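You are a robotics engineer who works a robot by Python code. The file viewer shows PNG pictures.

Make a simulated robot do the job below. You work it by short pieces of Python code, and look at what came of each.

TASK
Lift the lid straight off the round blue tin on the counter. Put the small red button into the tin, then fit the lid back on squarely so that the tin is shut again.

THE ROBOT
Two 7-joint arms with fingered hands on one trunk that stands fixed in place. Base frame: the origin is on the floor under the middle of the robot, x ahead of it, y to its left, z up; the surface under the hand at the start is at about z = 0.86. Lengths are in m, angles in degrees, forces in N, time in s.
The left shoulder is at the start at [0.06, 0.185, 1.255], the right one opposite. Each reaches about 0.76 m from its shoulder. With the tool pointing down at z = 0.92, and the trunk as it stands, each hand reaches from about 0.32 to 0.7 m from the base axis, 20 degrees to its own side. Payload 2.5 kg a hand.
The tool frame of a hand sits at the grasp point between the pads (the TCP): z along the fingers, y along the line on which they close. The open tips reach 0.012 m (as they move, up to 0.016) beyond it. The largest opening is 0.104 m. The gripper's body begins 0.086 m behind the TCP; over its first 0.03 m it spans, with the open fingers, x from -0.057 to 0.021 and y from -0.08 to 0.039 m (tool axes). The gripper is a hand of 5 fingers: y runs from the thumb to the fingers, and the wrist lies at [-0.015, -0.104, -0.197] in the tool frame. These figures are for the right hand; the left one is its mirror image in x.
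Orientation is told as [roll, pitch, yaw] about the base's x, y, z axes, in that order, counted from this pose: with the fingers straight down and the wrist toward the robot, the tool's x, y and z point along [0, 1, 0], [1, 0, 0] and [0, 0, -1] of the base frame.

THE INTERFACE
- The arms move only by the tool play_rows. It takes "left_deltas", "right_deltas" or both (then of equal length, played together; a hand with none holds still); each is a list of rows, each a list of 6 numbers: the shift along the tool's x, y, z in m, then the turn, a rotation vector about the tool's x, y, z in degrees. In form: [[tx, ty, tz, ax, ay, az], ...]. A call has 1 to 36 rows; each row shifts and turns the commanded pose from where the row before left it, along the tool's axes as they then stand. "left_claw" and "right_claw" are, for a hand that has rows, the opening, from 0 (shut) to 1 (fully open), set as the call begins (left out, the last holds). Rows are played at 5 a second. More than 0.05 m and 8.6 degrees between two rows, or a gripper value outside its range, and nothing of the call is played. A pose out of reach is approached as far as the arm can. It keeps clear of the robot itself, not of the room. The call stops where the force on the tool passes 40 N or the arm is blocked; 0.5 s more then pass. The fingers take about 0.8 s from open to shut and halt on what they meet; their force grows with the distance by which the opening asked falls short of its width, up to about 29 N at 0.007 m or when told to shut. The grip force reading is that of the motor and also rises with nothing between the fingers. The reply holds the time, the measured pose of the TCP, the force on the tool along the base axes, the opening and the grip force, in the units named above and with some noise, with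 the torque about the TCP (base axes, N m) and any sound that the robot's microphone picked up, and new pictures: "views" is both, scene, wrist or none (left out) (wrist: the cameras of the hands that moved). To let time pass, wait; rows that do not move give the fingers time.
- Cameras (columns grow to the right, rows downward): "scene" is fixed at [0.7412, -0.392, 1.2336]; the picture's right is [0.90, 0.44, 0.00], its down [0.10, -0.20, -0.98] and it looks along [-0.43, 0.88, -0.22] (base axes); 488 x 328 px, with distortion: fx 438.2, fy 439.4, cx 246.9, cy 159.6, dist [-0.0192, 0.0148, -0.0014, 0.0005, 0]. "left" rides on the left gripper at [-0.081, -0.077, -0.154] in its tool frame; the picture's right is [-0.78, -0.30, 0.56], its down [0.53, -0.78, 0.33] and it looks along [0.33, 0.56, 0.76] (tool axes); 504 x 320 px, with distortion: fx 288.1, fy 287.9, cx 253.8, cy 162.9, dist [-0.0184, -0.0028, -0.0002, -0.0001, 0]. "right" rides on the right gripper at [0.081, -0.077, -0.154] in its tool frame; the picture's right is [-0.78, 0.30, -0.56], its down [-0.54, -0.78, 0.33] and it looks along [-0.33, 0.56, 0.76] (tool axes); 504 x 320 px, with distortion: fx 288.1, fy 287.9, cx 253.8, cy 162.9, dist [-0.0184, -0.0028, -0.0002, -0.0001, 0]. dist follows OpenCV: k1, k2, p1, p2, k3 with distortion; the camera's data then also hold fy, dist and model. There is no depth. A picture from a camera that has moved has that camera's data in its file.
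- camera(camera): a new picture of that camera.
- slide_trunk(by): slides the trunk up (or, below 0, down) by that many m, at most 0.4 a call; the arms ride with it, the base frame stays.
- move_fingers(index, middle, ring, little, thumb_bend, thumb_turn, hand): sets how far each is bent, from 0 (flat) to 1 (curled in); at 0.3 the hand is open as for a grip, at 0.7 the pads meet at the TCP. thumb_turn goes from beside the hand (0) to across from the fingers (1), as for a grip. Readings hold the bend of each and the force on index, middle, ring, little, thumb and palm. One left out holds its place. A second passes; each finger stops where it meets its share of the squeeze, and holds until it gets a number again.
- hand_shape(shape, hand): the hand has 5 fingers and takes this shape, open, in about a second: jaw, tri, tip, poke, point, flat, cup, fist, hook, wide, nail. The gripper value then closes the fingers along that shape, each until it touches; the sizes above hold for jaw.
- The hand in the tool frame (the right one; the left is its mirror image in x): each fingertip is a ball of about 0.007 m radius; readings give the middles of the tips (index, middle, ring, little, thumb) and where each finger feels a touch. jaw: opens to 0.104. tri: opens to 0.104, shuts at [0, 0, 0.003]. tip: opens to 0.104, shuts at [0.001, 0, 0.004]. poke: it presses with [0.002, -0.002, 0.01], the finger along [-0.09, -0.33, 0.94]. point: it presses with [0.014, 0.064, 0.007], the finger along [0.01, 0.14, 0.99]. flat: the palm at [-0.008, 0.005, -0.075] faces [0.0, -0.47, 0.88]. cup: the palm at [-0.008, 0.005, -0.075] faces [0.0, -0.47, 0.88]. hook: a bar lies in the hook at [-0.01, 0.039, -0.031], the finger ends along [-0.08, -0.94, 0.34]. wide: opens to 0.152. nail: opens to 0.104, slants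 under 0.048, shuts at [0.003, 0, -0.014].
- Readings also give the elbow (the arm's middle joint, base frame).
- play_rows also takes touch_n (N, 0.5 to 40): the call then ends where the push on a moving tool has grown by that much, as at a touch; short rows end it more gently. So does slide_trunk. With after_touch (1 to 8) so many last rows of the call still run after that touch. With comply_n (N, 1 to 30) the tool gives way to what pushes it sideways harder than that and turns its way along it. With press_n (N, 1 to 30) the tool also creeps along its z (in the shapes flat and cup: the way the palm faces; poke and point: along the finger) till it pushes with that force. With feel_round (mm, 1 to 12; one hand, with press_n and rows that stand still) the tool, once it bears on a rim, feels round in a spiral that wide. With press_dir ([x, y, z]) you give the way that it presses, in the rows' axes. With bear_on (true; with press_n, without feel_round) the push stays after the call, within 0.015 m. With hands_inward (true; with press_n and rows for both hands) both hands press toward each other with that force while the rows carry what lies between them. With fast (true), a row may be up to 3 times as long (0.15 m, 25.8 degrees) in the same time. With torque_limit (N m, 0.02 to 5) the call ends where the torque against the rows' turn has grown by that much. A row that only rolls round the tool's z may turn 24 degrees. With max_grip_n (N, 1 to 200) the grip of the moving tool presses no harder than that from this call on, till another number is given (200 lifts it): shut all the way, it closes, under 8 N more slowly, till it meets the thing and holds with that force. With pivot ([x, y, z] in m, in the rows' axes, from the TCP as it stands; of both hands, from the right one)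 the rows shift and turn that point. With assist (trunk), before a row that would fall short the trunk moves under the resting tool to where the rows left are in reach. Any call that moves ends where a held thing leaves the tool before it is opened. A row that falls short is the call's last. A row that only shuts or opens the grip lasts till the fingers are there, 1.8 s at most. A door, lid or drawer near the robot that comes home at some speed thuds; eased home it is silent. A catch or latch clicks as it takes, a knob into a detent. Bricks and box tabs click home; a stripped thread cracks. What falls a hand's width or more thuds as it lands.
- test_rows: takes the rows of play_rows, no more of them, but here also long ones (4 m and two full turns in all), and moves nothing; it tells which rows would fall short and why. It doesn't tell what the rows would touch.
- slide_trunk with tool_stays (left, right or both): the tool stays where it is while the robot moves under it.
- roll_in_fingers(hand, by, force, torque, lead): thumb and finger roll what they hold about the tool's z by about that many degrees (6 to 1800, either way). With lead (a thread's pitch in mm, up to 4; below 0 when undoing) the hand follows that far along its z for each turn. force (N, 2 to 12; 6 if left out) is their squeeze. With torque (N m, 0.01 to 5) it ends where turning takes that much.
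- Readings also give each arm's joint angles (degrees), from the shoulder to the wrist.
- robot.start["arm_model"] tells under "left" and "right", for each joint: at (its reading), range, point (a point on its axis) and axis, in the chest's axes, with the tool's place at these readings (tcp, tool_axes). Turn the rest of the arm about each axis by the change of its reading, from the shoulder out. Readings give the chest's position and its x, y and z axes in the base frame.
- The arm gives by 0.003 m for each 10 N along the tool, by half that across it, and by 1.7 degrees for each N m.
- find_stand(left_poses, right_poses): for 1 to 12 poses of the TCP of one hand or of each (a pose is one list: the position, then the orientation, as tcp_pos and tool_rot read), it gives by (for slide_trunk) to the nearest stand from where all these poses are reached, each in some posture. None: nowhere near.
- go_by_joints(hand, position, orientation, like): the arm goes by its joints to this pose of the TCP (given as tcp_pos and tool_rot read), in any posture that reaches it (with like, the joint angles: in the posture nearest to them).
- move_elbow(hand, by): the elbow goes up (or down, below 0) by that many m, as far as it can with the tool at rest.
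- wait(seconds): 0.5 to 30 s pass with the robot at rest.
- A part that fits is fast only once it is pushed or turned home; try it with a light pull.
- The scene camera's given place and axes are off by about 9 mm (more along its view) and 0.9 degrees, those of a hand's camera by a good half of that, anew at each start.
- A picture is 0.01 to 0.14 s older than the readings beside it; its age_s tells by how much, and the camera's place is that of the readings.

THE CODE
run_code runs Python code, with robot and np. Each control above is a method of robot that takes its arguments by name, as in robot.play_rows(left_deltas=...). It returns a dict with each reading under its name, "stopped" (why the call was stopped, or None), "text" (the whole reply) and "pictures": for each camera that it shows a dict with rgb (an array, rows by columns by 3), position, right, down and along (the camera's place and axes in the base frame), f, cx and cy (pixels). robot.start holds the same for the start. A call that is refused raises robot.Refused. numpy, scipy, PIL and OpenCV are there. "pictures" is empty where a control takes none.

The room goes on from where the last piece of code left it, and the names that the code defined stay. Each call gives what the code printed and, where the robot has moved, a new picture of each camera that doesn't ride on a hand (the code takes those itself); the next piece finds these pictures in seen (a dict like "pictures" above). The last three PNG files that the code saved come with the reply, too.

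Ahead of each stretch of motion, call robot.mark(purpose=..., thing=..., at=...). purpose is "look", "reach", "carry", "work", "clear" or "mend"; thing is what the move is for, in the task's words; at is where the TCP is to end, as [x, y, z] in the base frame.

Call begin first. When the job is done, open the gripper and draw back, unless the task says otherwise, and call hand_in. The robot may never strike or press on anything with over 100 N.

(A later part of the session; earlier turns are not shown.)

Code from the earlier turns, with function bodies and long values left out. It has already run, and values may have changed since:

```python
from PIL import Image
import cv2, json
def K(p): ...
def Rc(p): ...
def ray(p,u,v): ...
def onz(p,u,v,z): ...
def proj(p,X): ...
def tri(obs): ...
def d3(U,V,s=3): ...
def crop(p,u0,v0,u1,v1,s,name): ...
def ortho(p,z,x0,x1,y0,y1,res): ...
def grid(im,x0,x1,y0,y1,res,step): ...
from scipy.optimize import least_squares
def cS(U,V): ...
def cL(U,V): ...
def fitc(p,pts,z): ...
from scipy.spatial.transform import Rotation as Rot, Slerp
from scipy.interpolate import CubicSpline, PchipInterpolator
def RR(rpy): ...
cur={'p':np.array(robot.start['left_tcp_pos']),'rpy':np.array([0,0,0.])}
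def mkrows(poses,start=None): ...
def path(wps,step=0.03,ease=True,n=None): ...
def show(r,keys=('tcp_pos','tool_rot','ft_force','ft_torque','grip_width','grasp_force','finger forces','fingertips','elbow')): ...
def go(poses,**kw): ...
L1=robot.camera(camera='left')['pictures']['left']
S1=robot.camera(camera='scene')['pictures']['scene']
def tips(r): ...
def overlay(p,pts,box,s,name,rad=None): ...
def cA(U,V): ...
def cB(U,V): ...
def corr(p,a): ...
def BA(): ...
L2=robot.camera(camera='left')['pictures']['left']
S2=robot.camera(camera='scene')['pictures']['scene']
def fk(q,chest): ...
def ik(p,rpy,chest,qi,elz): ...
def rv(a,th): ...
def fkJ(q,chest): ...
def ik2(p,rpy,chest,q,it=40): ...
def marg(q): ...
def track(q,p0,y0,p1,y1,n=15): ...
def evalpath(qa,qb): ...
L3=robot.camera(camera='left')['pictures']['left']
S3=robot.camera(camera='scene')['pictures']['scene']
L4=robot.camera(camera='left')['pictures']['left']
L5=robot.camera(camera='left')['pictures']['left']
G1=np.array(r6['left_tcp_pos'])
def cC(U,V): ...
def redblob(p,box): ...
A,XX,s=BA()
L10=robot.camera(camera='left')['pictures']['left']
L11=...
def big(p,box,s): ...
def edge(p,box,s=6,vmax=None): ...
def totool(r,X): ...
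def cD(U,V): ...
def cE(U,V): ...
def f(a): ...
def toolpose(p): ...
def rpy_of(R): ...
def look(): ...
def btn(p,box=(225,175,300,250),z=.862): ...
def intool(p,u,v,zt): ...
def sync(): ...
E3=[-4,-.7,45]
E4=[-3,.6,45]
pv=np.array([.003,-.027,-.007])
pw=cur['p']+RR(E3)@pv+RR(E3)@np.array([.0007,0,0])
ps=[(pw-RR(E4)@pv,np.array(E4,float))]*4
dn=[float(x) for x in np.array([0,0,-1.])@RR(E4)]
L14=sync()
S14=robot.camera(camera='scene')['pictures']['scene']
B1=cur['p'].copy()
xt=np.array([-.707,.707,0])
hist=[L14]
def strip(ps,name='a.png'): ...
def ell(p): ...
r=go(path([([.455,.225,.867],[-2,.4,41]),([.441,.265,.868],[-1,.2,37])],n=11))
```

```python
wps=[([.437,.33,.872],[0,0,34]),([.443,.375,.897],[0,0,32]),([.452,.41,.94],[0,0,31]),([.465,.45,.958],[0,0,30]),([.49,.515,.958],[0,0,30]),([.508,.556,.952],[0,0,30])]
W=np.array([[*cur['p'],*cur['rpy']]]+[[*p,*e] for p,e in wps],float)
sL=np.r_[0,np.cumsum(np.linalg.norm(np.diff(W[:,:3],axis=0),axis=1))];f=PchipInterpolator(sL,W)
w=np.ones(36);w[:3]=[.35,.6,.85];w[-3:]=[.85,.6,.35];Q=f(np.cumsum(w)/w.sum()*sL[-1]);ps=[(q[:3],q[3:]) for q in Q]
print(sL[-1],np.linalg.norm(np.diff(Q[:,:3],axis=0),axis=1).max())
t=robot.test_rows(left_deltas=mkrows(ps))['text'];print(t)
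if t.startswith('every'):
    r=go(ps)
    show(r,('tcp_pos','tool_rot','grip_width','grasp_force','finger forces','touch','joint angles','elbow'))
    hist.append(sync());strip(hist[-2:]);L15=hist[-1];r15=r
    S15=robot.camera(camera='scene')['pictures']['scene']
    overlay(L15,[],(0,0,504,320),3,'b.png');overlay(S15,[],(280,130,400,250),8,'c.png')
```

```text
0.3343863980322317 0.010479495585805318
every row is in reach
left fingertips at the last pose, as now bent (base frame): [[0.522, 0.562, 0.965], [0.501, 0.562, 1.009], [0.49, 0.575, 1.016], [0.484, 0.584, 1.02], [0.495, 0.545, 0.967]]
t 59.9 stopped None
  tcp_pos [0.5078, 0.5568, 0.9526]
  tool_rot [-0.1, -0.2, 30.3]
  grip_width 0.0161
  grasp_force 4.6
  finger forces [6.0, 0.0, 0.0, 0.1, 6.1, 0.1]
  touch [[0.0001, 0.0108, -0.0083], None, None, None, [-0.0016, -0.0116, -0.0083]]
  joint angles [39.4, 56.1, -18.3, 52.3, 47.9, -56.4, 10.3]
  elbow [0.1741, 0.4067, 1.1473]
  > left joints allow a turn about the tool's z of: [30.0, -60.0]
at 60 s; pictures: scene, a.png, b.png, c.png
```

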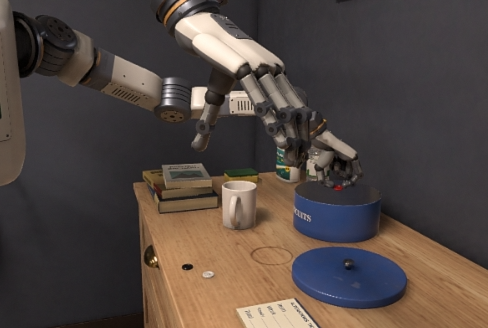

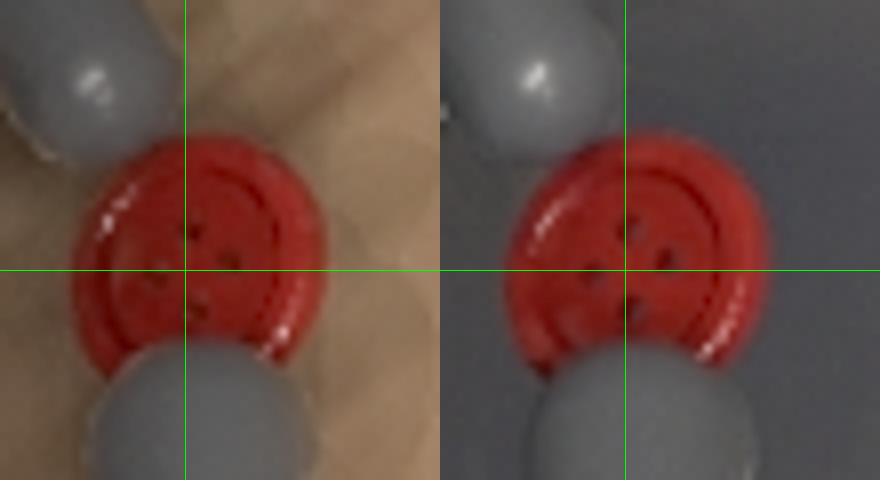

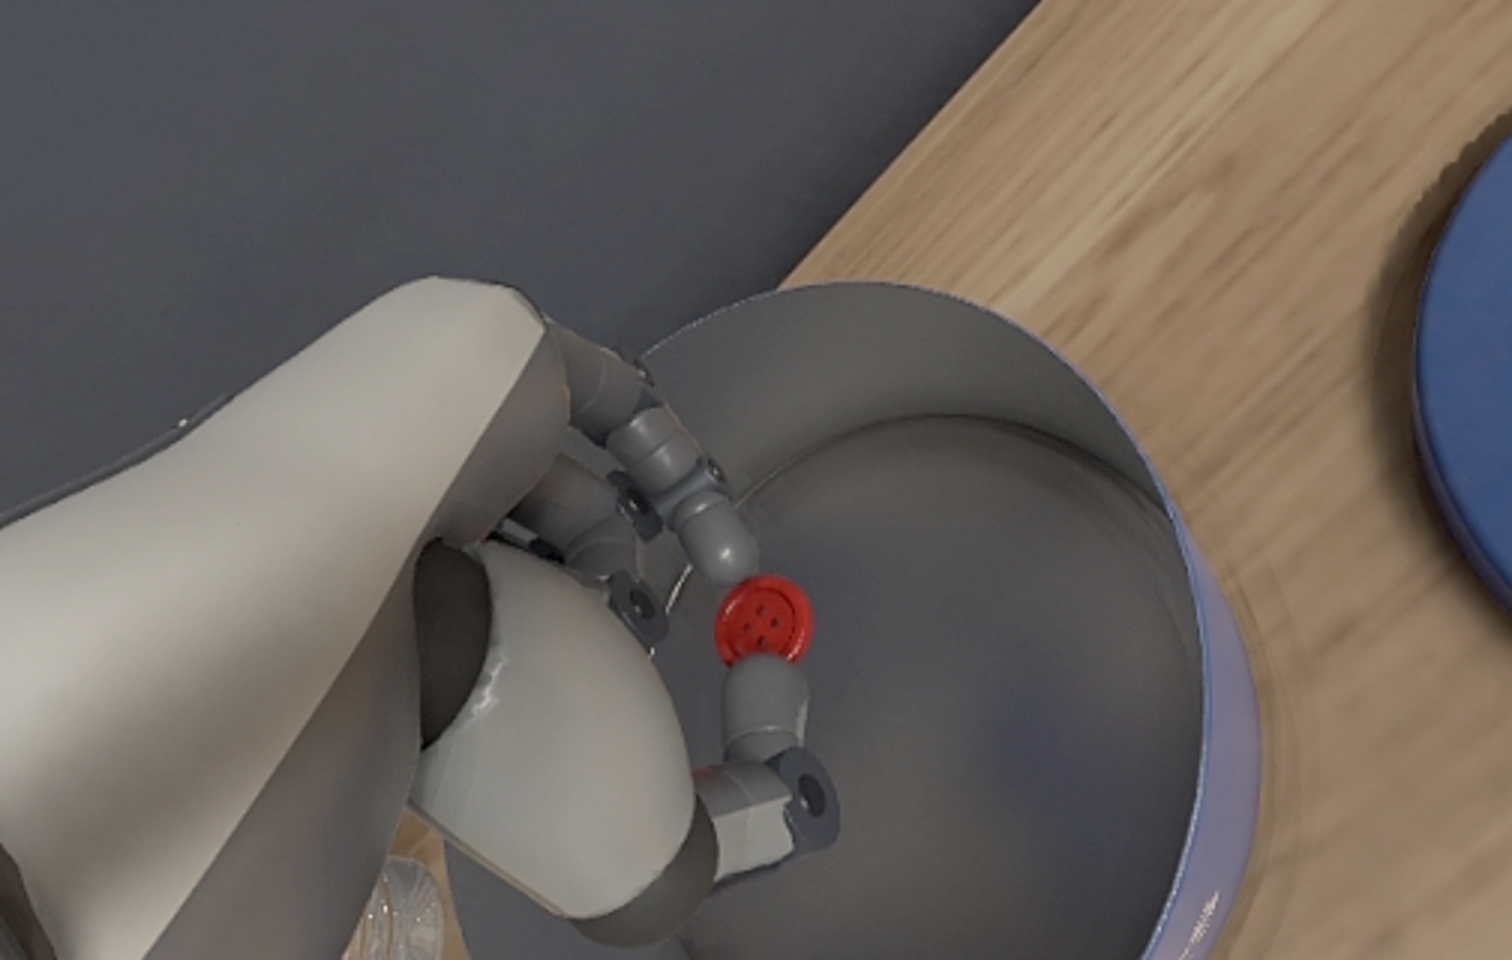

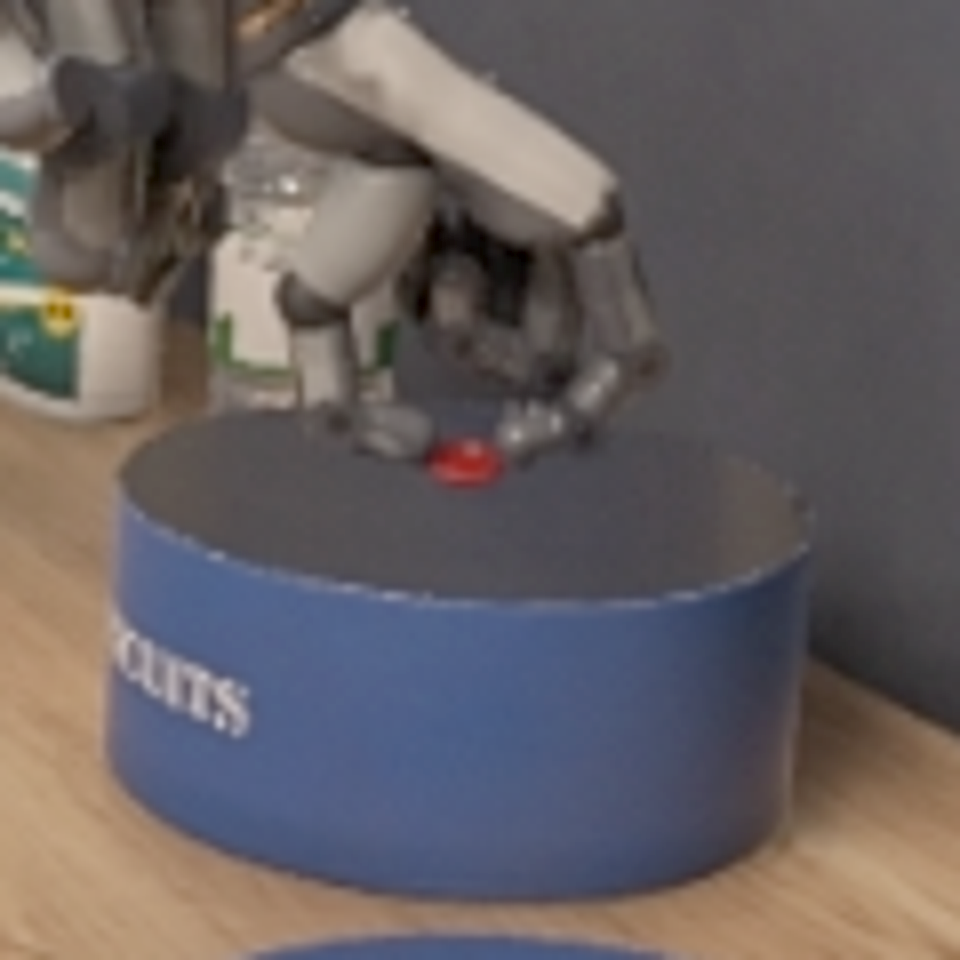

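```python
rim15=[d3(*a) for a in [(645,353),(700,320),(780,290),(860,281),(950,294),(1030,331),(1100,395),(1160,487),(1195,590),(1205,700),(1196,800),(1172,900),(1148,955),(447,860),(463,940)]]
flo15=[d3(*a) for a in [(745,498),(800,455),(870,424),(940,414),(1020,424),(1090,453),(1150,498),(688,570),(668,610),(685,945)]]
pc=corr(L15,A['L'])
for z in (.944,.946,.948): print('rim',z,fitc(pc,rim15,z))
for z in (.858,.862,.866): print('floor',z,fitc(pc,flo15,z))
ps=path([([.512,.565,.925],[0,0,30]),([.513,.567,.868],[0,0,30])],n=11)
t=robot.test_rows(left_deltas=mkrows(ps+[([.513,.567,.852],[0,0,30])]))['text'];print(t)
```

```text
rim 0.944 (array([0.5027, 0.5743, 0.0988]), np.float64(0.00024071338742890556))
rim 0.946 (array([0.5024, 0.5728, 0.0975]), np.float64(0.000237674503866356))
rim 0.948 (array([0.5021, 0.5713, 0.0963]), np.float64(0.00023463562030378053))
floor 0.858 (array([0.5031, 0.5767, 0.0997]), np.float64(0.0001538803107564814))
floor 0.862 (array([0.5027, 0.5746, 0.098 ]), np.float64(0.00015136204067175336))
floor 0.866 (array([0.5024, 0.5726, 0.0964]), np.float64(0.0001488437705870202))
left hand would fall short: row 12 (row 12: the arm is stretched; short by 0.008 m and 0.0 degrees; the last pose is in reach with the trunk moved by -0.05 m; with assist the robot looks for a place from which the rows are in reach)
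left fingertips at the last pose, as now bent (base frame): [[0.528, 0.572, 0.864], [0.507, 0.572, 0.907], [0.496, 0.586, 0.914], [0.489, 0.596, 0.919], [0.5, 0.557, 0.865]]
at 60 s; pictures: scene
```

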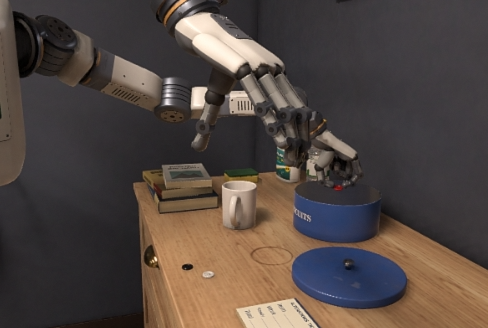

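```python
robot.mark(purpose='carry',thing='red button',at=[.506,.56,.856])
ps=path([([.506,.56,.873],[0,0,30])],n=10)
t=robot.test_rows(left_deltas=mkrows(ps+[([.506,.56,.863],[0,0,30]),([.506,.56,.854],[0,0,30])]))['text'];print(t)
if t.startswith('every'):
    r=go(ps);show(r,('tcp_pos','ft_force','grip_width','grasp_force','joint angles'))
    if not r['stopped']:
        r=go(path([([.506,.56,.8555],[0,0,30])],n=5,ease=False),touch_n=2)
        show(r,('tcp_pos','tool_rot','ft_force','grip_width','grasp_force','finger forces','touch','joint angles'))
    L16=sync();S16=robot.camera(camera='scene')['pictures']['scene']
    overlay(L16,[],(0,0,504,320),3,'b.png');overlay(S16,[],(280,130,400,250),8,'c.png')
```

```text
every row is in reach
left fingertips at the last pose, as now bent (base frame): [[0.521, 0.565, 0.866], [0.499, 0.565, 0.909], [0.489, 0.579, 0.916], [0.482, 0.589, 0.921], [0.492, 0.549, 0.867]]
t 62.2 stopped None
  tcp_pos [0.5056, 0.5596, 0.8705]
  ft_force [0.4, 0.8, 0.3]
  grip_width 0.0161
  grasp_force 4.8
  joint angles [40.4, 47.9, -18.7, 34.6, 48.6, -42.8, 0.8]
  > left joints allow a turn about the tool's z of: [0.0, -50.0]
t 63.9 stopped stopped in row 5 (left hand): the force on the tool changed by as much as was asked; the commanded pose now lies on the row's line, as far along as the tool got
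  tcp_pos [0.5051, 0.5598, 0.8595]
  tool_rot [-0.1, -0.2, 30.3]
  ft_force [-0.4, 0.2, 0.2]
  grip_width 0.0169
  grasp_force 4.6
  finger forces [6.0, 0.0, 0.0, 0.1, 6.3, 0.0]
  touch [[-0.0005, 0.0102, -0.0082], None, None, None, [-0.001, -0.0104, -0.0078]]
  joint angles [42.1, 46.0, -18.6, 29.5, 49.2, -40.1, -2.6]
  > left joints allow a turn about the tool's z of: [0.0, -40.0]
  > stopped in row 5 (left hand): the force on the tool changed by as much as was asked; the commanded pose now lies on the row's line, as far along as the tool got
at 64 s; pictures: scene, b.png, c.png
```

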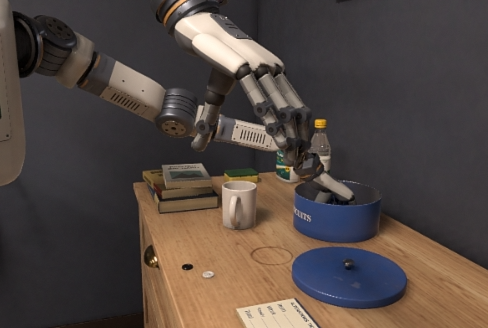

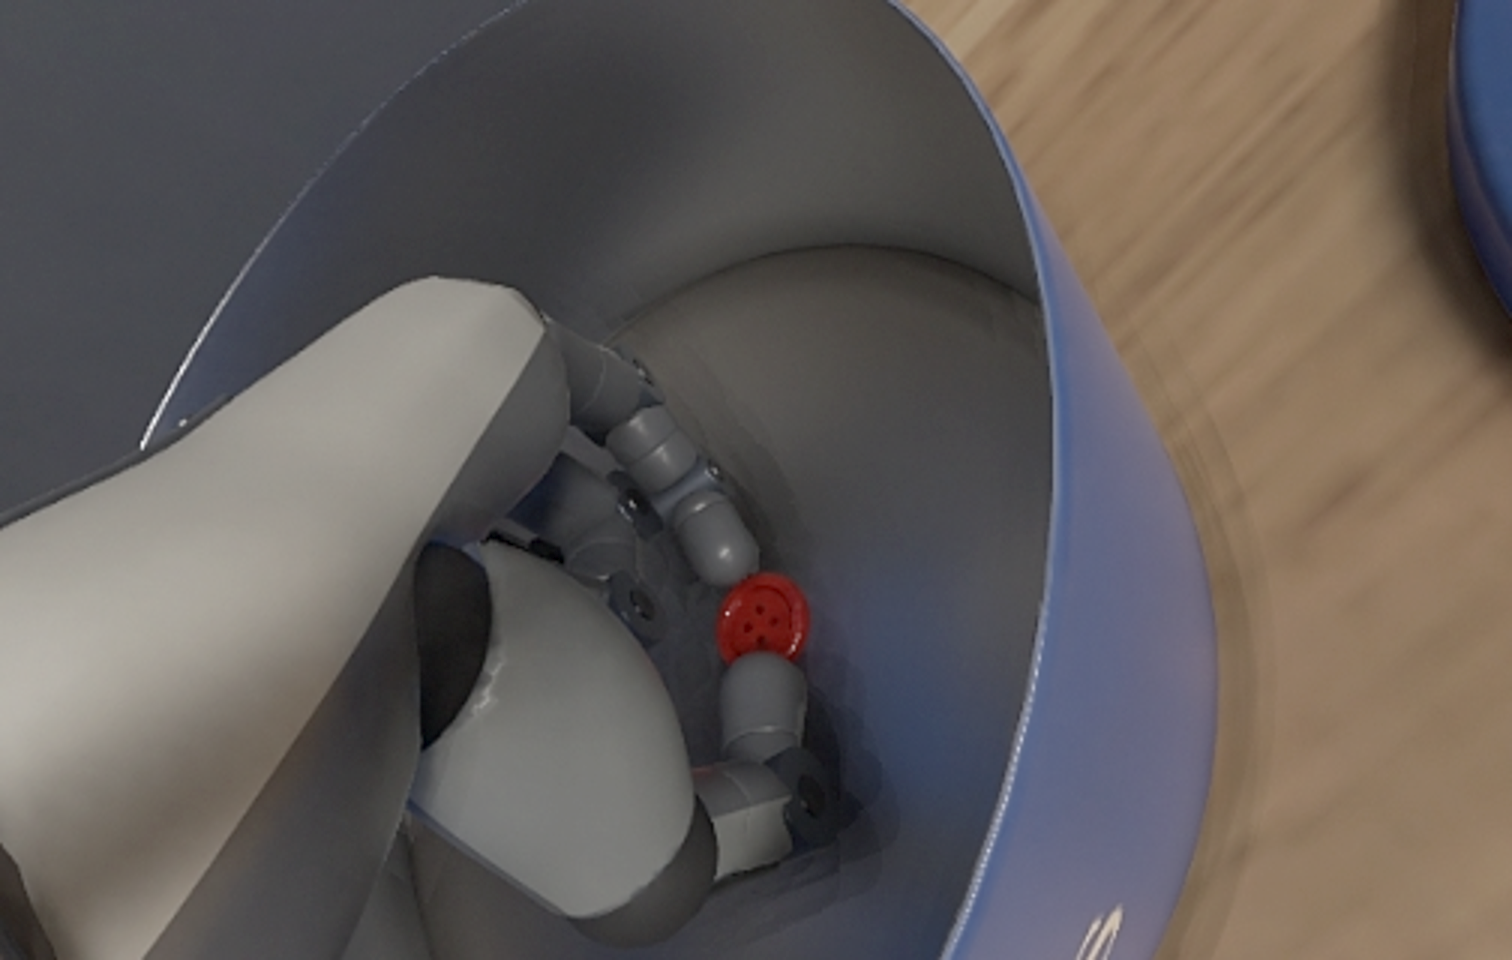

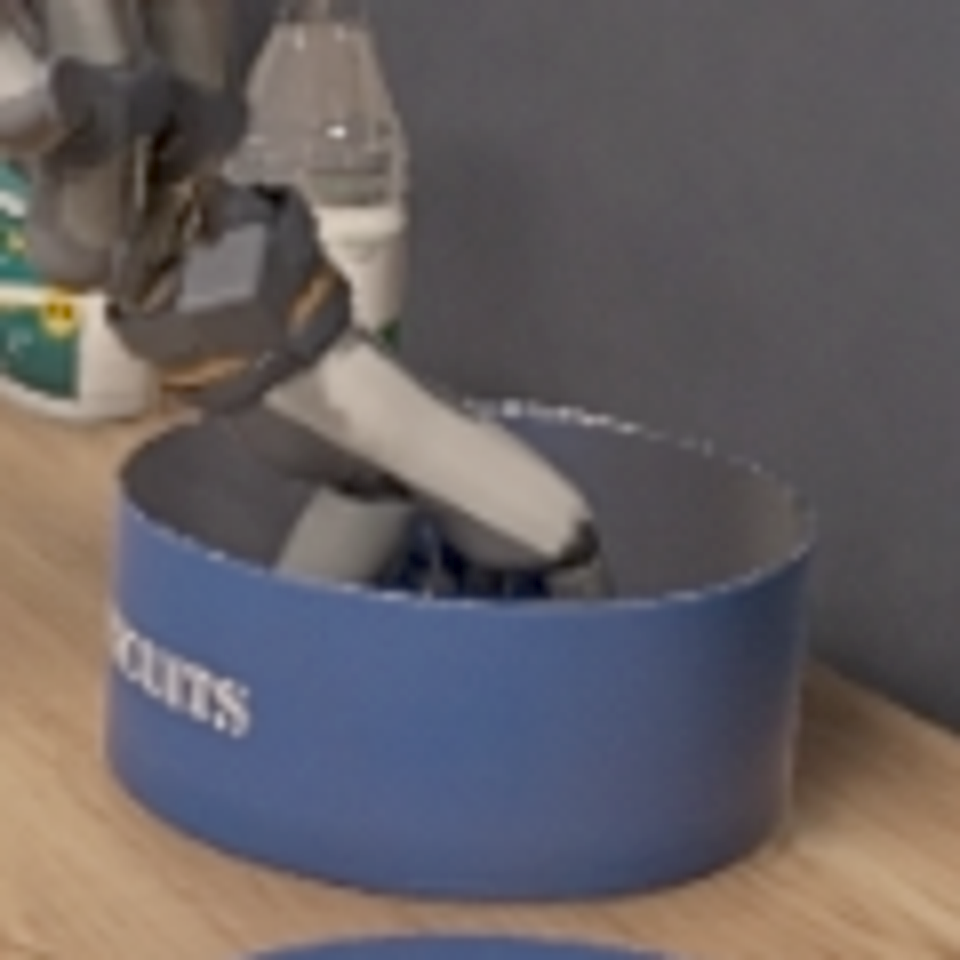

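```python
p0=cur['p'].copy()
robot.mark(purpose='clear',thing='red button',at=[.507,.56,.985])
r=go([(p0+[0,0,z],cur['rpy']) for z in (0,.0005,.002,.008,.022,.045,.072,.098,.117,.125)],left_claw=.33)
show(r,('tcp_pos','tool_rot','ft_force','grip_width','joint angles'))
L17=sync();S17=robot.camera(camera='scene')['pictures']['scene']
overlay(L17,[],(0,0,504,320),3,'b.png')
def cF(U,V): return d3(U,V)
print(onz(corr(L11,A['L']),*d3(829,292),.8885),XX['knob2'],G1)
```

```text
t 66.9 stopped None
  tcp_pos [0.506, 0.5602, 0.984]
  tool_rot [0.0, -0.2, 30.3]
  ft_force [0.4, -0.7, -1.0]
  grip_width 0.0339
  joint angles [41.1, 57.8, -16.3, 55.1, 47.5, -61.4, 10.0]
  > left joints allow a turn about the tool's z of: [30.0, -70.0]
[0.5871 0.3393 0.8885] [0.586  0.3408 0.8881] [0.5846 0.3394 0.8908]
at 67 s; pictures: scene, b.png
```

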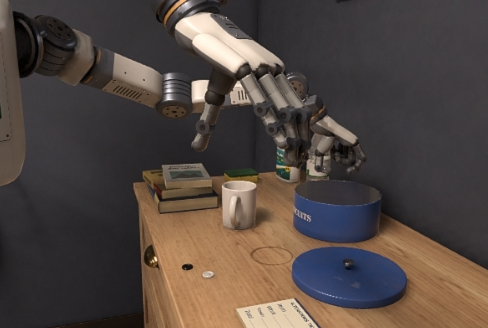

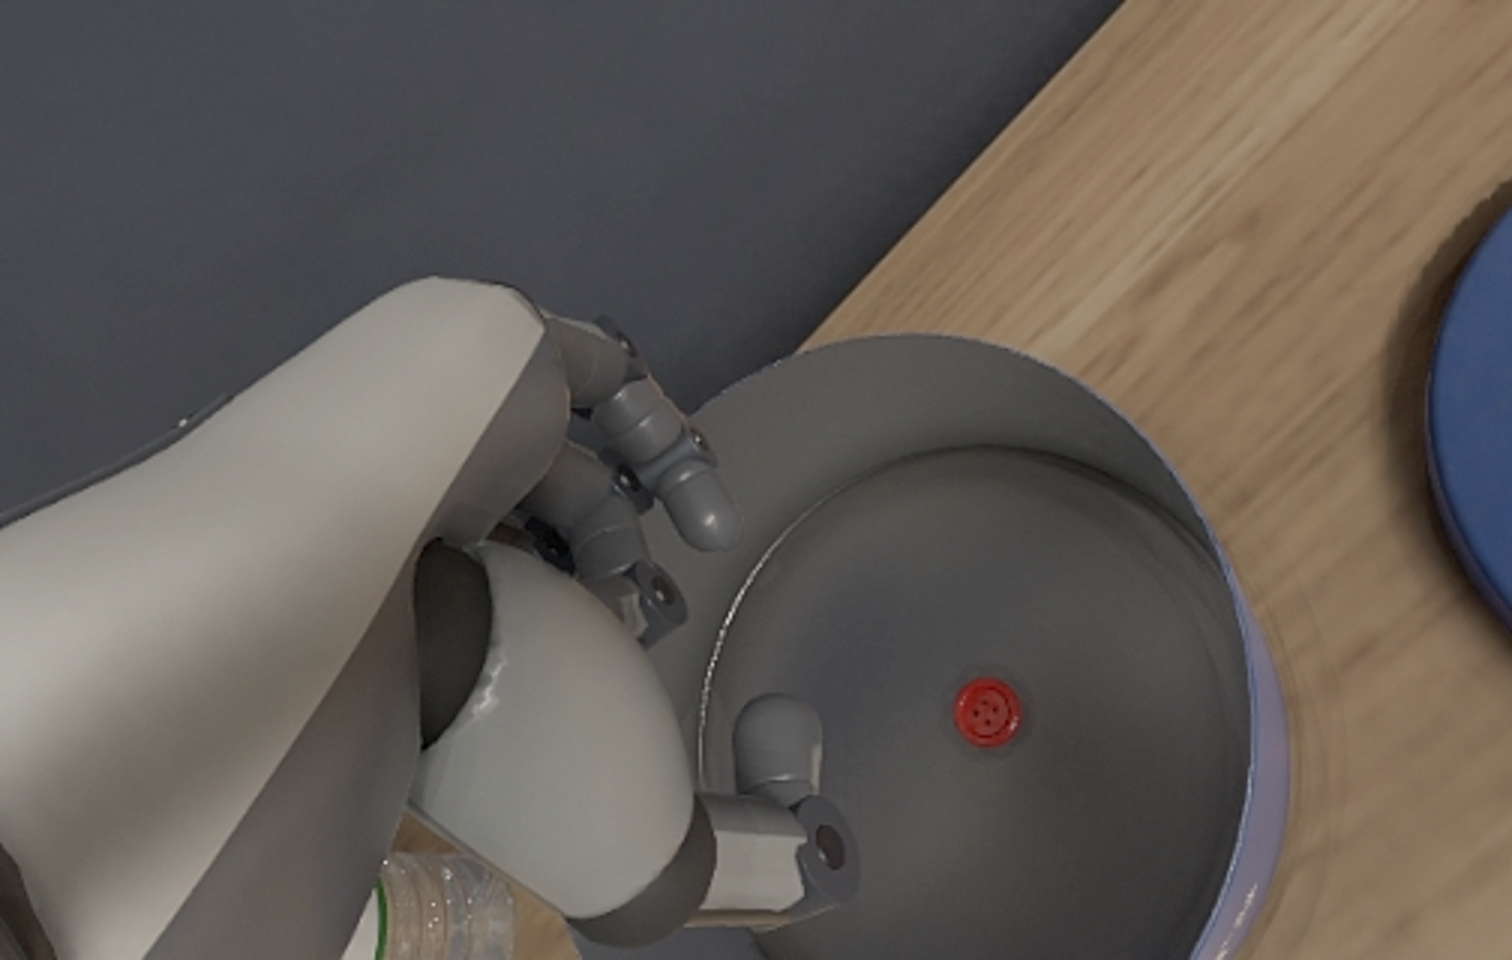

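```python
robot.mark(purpose='reach',thing='lid of the blue tin',at=[.586,.34,.891])
r=robot.hand_shape(shape='tri',hand='left')
ps=path([([.55,.44,.98],[0,0,30]),([.581,.353,.95],[0,0,30]),([.586,.34,.905],[0,0,30])],step=.033)
t=robot.test_rows(left_deltas=mkrows(ps))['text'];print(len(ps),t)
if t.startswith('every'):
    r=go(ps,left_claw=.42,max_grip_n=16)
    show(r,('tcp_pos','tool_rot','ft_force','grip_width','fingertips','joint angles'))
    L18=sync();S18=robot.camera(camera='scene')['pictures']['scene'];r18=r;print(cur['p'])
    overlay(corr(L18,A['L']),[XX['knob2']],(200,140,320,300),7,'a.png');overlay(S18,[],(280,220,420,320),7,'b.png')
```

```text
11 every row is in reach
left fingertips at the last pose, as now bent (base frame): [[0.639, 0.361, 0.9], [0.631, 0.376, 0.9], [0.569, 0.359, 0.959], [0.562, 0.368, 0.966], [0.538, 0.31, 0.902]]
t 70.5 stopped None
  tcp_pos [0.5875, 0.3395, 0.9045]
  tool_rot [-0.1, -0.2, 30.3]
  ft_force [0.1, -0.4, 0.3]
  grip_width 0.0439
  fingertips [[-0.0077, 0.0287, 0.004], [0.0089, 0.0285, 0.0041], [0.0253, -0.0072, -0.0552], [0.0355, -0.0071, -0.0623], [-0.0004, -0.0304, 0.0026]]
  joint angles [43.0, 33.7, -31.8, 64.3, 20.1, -65.4, 43.9]
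  > left joints allow a turn about the tool's z of: [60.0, -50.0]
[0.588  0.3393 0.9037]
at 71 s; pictures: scene, a.png, b.png
```

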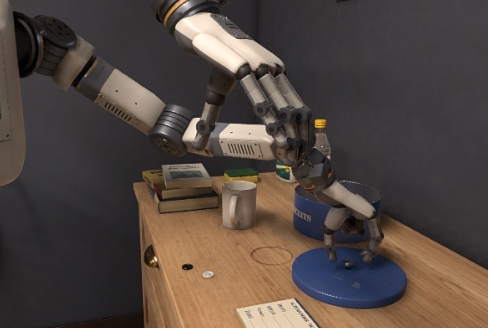

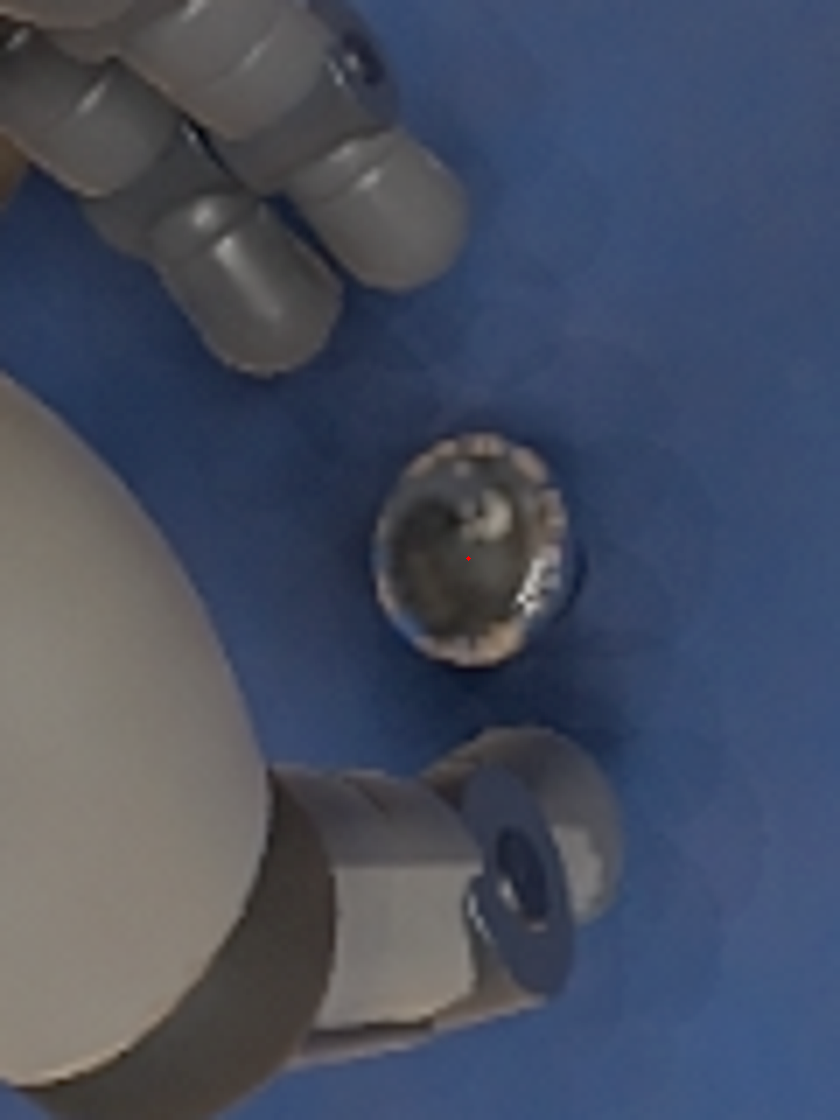

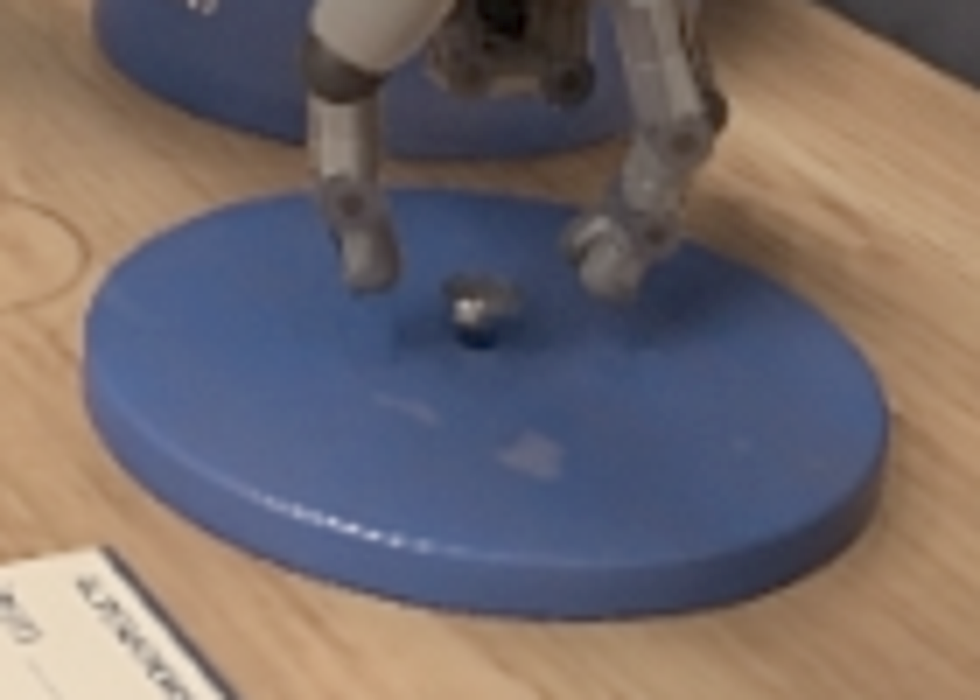

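```python
k=onz(corr(L18,A['L']),*cA(472,549),.8885);print(k, intool(L5,*d3(770,632),.002),intool(L4,*cA(405,503),.0015))
tg=np.array([k[0]-.0006,k[1]-.0002,.8908]);cur['rpy']=np.array([0,0,30.])
r=go([(cur['p']*.45+tg*.55,cur['rpy']),(cur['p']*.1+tg*.9,cur['rpy']),(tg,cur['rpy'])])
show(r,('tcp_pos','ft_force','finger forces'))
r=robot.play_rows(left_deltas=[[0]*6]*6,left_claw=0,max_grip_n=16)
show(r,('tcp_pos','tool_rot','ft_force','mean force','grip_width','grasp_force','finger forces','fingertips','touch'))
L19=sync();r19=r;print(cur['p'])
overlay(L19,[],(200,140,320,300),7,'a.png')
```

```text
[0.5868 0.3401 0.8885] [0.0004 0.0016 0.002 ] [-0.0003  0.0003  0.0015]
t 71.6 stopped None
  tcp_pos [0.5849, 0.3408, 0.8904]
  ft_force [0.0, -0.2, 0.3]
  finger forces [0.0, 0.0, 0.0, 0.1, 0.0, 0.1]
  > left joints allow a turn about the tool's z of: [60.0, -50.0]
t 73.9 stopped None
  tcp_pos [0.5849, 0.3409, 0.8901]
  tool_rot [-0.1, -0.1, 30.3]
  ft_force [0.1, -0.6, -0.4]
  mean force [0.04, 0.02, -0.08]
  grip_width 0.0121
  grasp_force 15.7
  finger forces [9.4, 12.5, 0.1, 0.1, 17.3, 0.0]
  fingertips [[-0.0091, 0.014, 0.004], [0.0079, 0.0102, 0.0039], [0.0252, -0.0072, -0.0638], [0.0359, -0.0084, -0.0679], [-0.0009, -0.0134, 0.0031]]
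  touch [[-0.0071, 0.012, 0.0036], [0.0076, 0.008, 0.0041], None, None, [-0.0026, -0.0102, 0.0038]]
  > left joints allow a turn about the tool's z of: [60.0, -50.0]
[0.5854 0.3413 0.8908]
at 74 s; pictures: scene, a.png
```

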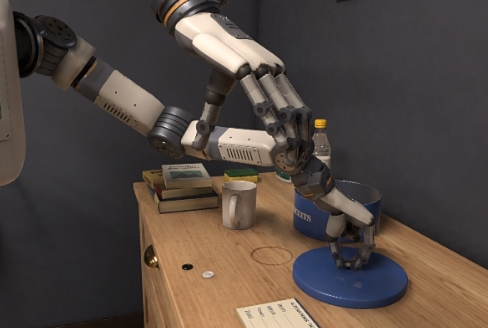

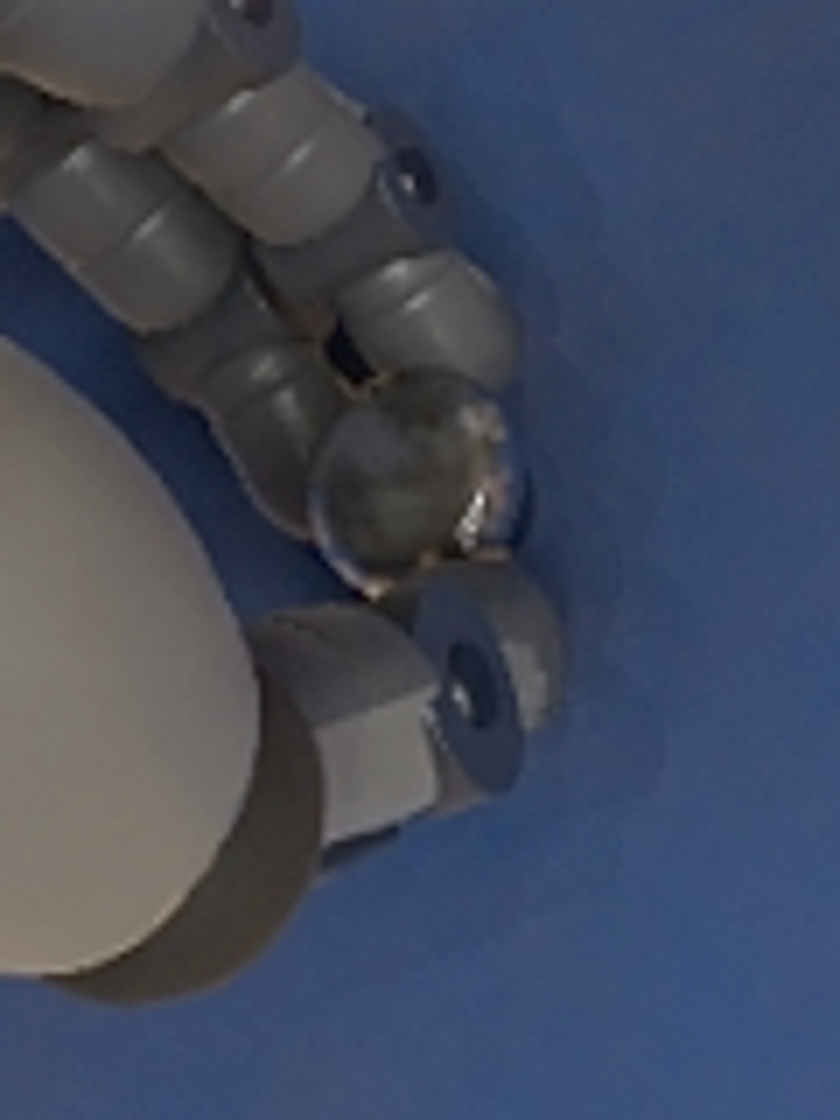

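```python
robot.mark(purpose='carry',thing='lid of the blue tin',at=[.5015,.573,.989])
ps=path([([.585,.343,.93],[0,0,30]),([.573,.372,.99],[0,0,30]),([.53,.50,1.003],[0,0,30]),([.5012,.5728,.989],[0,0,30])],step=.024)
t=robot.test_rows(left_deltas=mkrows(ps))['text'];print(len(ps),t)
if t.startswith('every'):
    r=go(ps+[ps[-1]])
    show(r,('tcp_pos','tool_rot','ft_force','grip_width','grasp_force','finger forces','joint angles'))
    L20=sync();S20=robot.camera(camera='scene')['pictures']['scene'];r20=r;print(cur['p'])
    overlay(L20,[],(0,0,504,320),3,'a.png');overlay(S20,[],(280,150,400,250),9,'b.png')
```

```text
18 every row is in reach
left fingertips at the last pose, as now bent (base frame): [[0.518, 0.572, 0.985], [0.506, 0.584, 0.985], [0.482, 0.59, 1.052], [0.476, 0.599, 1.057], [0.489, 0.564, 0.986]]
t 77.9 stopped None
  tcp_pos [0.5014, 0.5707, 0.9892]
  tool_rot [-0.1, -0.1, 30.3]
  ft_force [0.3, -0.4, -1.3]
  grip_width 0.0117
  grasp_force 16.1
  finger forces [8.8, 10.8, 0.0, 0.0, 17.1, 0.0]
  joint angles [42.2, 58.2, -15.3, 52.4, 48.4, -61.3, 6.8]
  > left joints allow a turn about the tool's z of: [30.0, -70.0]
[0.5004 0.5725 0.9902]
at 78 s; pictures: scene, a.png, b.png
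```

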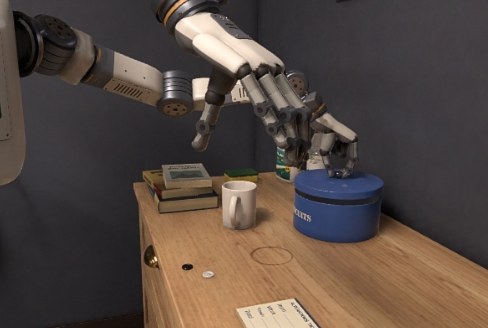

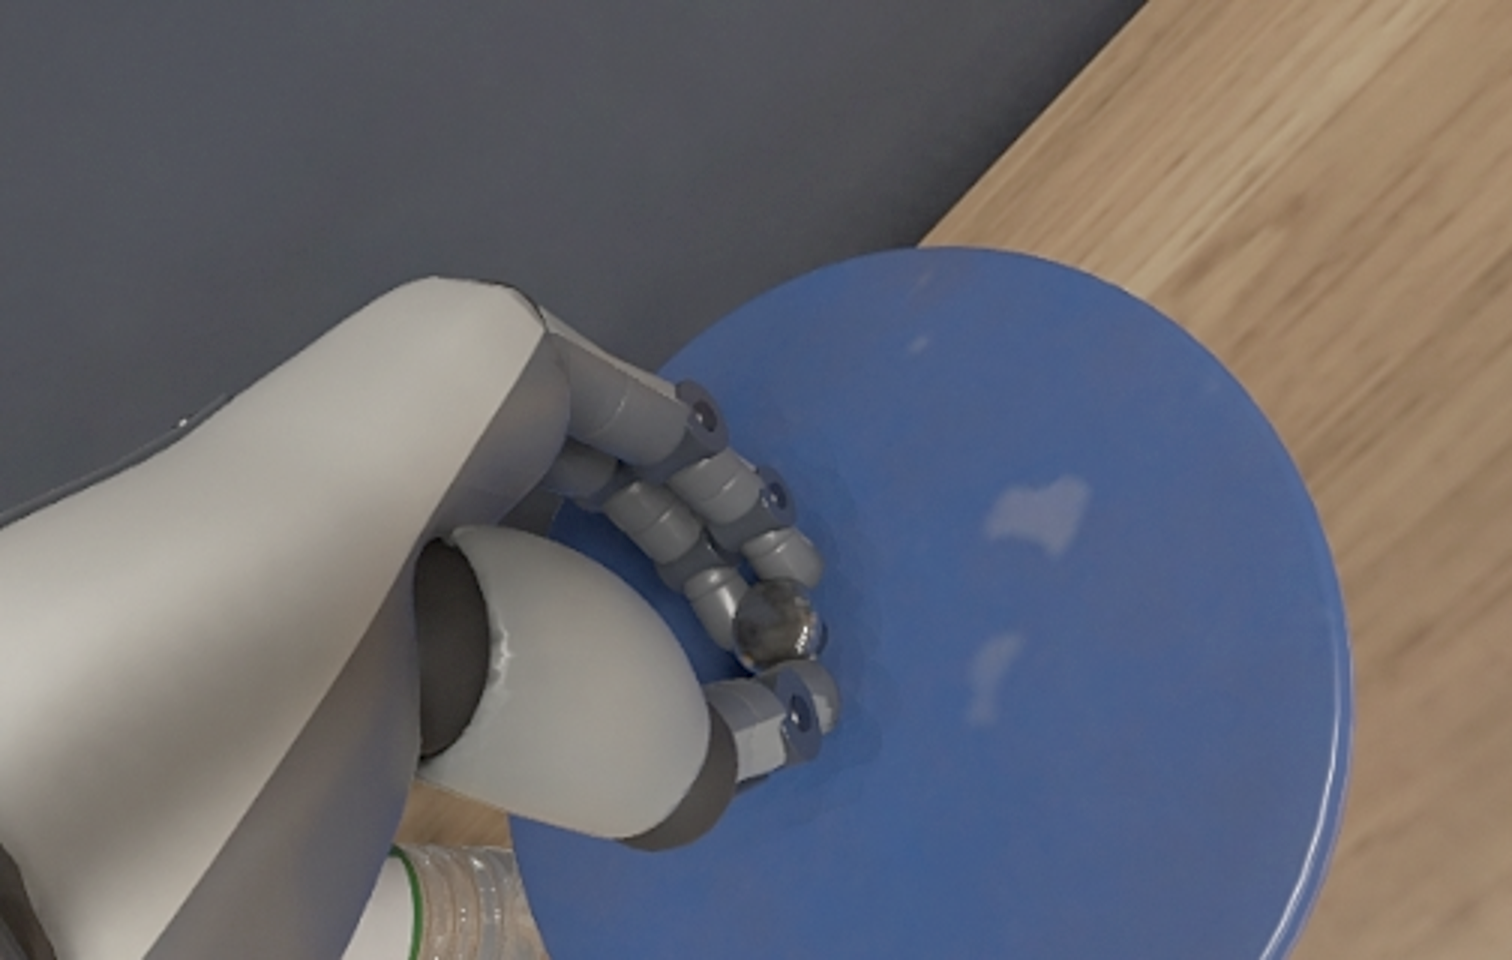

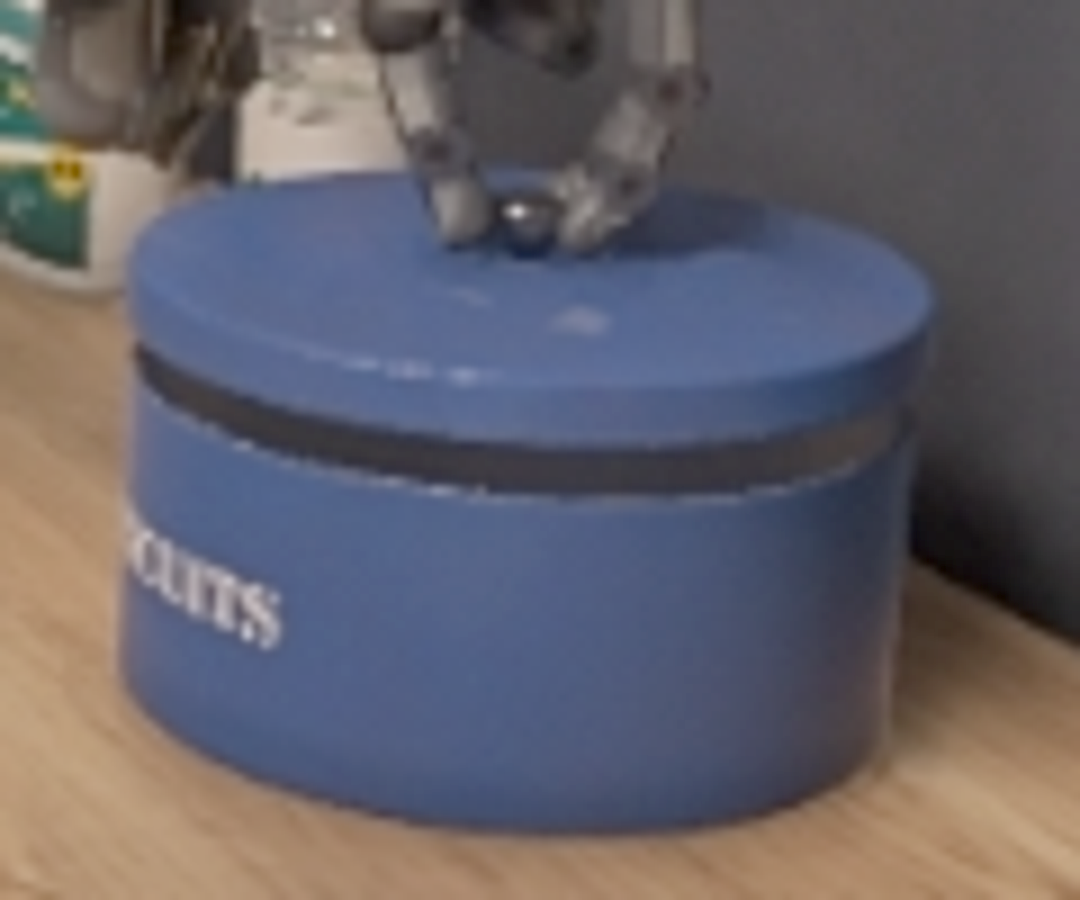

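```python
from scipy.ndimage import map_coordinates, gaussian_filter
def blue(p):
    im=p['rgb'].astype(float);return gaussian_filter((im[...,2]-im[...,0]),.5)
def circ(a,th,dz,Rr_):
    Rm=Rot.from_rotvec([a[3],a[4],0],degrees=True).as_matrix()
    return a[:3]+np.c_[Rr_*np.cos(th),Rr_*np.sin(th),np.full(len(th),dz)]@Rm.T
def find(p,pc,a,ths,dz,Rr_,w=3,sign=-1,thr=8,img=None):
    Bm=blue(p) if img is None else img;out=[]
    uv=proj(pc,circ(a,ths,dz,Rr_));uv2=proj(pc,circ(a,ths+.01,dz,Rr_));c=proj(pc,a[:3]+[0,0,dz])[0]
    for th,q,q2 in zip(ths,uv,uv2):
        tdir=(q2-q)/np.linalg.norm(q2-q);n=np.array([tdir[1],-tdir[0]]);n*=np.sign(n@(q-c))
        if not(4<q[0]<Bm.shape[1]-4 and 4<q[1]<Bm.shape[0]-4): continue
        ss=np.arange(-w,w+.01,.1);v=sum(map_coordinates(Bm,[q[1]+ss*n[1]+k*tdir[1],q[0]+ss*n[0]+k*tdir[0]],order=3) for k in(-1,0,1))/3
        g=sign*np.gradient(v,.1);i=g.argmax()
        if g[i]>thr and 0<i<len(ss)-1: out.append((th,q+ss[i]*n,n,dz))
    return out
RL,HL=.1003,.0135
def lidfit(pl,psn,a0,skirt,name):
    cl,cs=corr(pl,A['L']),corr(psn,A['S']);a=np.array(a0,float)
    for it in range(4):
        ol=find(pl,cl,a,np.radians(np.r_[np.arange(-62,52,3),np.arange(140,160,3)]),0,RL,w=6 if it<2 else 3,thr=5)
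        os_=find(psn,cs,a,np.radians(np.r_[np.arange(20,75,5),np.arange(135,200,5)]),0,RL,w=2.5,thr=5)
        if skirt: os_+=find(psn,cs,a,np.radians(np.arange(-140,-10,5)),-HL,RL,w=2.5,thr=5)
        def f(a):
            res=[]
            for pc,ob in((cl,ol),(cs,os_)):
                for th,q,n,dz in ob: res.append((proj(pc,circ(a,np.array([th]),dz,RL))[0]-q)@n)
            return np.array(res)
        s=least_squares(f,a,loss='soft_l1',f_scale=.3,x_scale=[.001,.001,.001,.5,.5]);a=s.x
    print(name,a,len(ol),len(os_),np.median(np.abs(s.fun)),np.sqrt(np.diag(np.linalg.inv(s.jac.T@s.jac)))*.3)
    im=big(psn,(280,150,400,250),6).copy()
    for th,q,n,dz in os_: cv2.circle(im,(int((q[0]-280+.5)*6),int((q[1]-150+.5)*6)),2,(255,255,0),-1)
    im2=big(pl,(144,20,504,320),2).copy()
    for th,q,n,dz in ol: cv2.circle(im2,(int((q[0]-144+.5)*2),int((q[1]-20+.5)*2)),2,(255,255,0),-1)
    Image.fromarray(np.hstack([im,im2])).save(name+'.png');return a
a3=lidfit(L3,S3,[.502,.5735,.946,0,0],False,'a')
a1=lidfit(L1,S1,[.502,.5735,.946,0,0],False,'a')
a2=lidfit(L2,S2,[.502,.5735,.946,0,0],False,'a')
a20=lidfit(L20,S20,[.504,.5735,.974,0,0],False,'b')
a20s=lidfit(L20,S20,[.504,.5735,.974,0,0],True,'b')
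print('knob now',intool(L20,*d3(777,625),.002),toolpose(L20)[0]+toolpose(L20)[1]@intool(L20,*d3(777,625),.002),'orig',toolpose(L3)[0]+toolpose(L3)[1]@intool(L3,*cA(403,505),.0005))
```

```text
a [0.5016 0.5741 0.9455 0.4675 1.1429] 32 24 0.10230964410200838 [0.0005 0.0002 0.0002 0.2246 0.2543]
a [0.5021 0.5738 0.9459 0.3131 1.2722] 32 24 0.09447685882290682 [0.0004 0.0002 0.0003 0.2798 0.2595]
a [0.5022 0.5742 0.946  0.2215 1.2318] 34 24 0.10885179049935514 [0.0005 0.0002 0.0003 0.2409 0.2703]
b [0.5038 0.5726 0.9739 0.3586 0.5982] 36 24 0.10263720299320835 [0.0005 0.0002 0.0003 0.2149 0.2552]
b [0.5035 0.5721 0.9735 0.8152 0.2504] 36 49 0.1144083116879618 [0.0002 0.0001 0.0001 0.0925 0.121 ]
knob now [-0.0017  0.0022  0.002 ] [0.5032 0.5721 0.9882] orig [0.5013 0.5734 0.9608]
at 78 s; pictures: a.png, b.png
```

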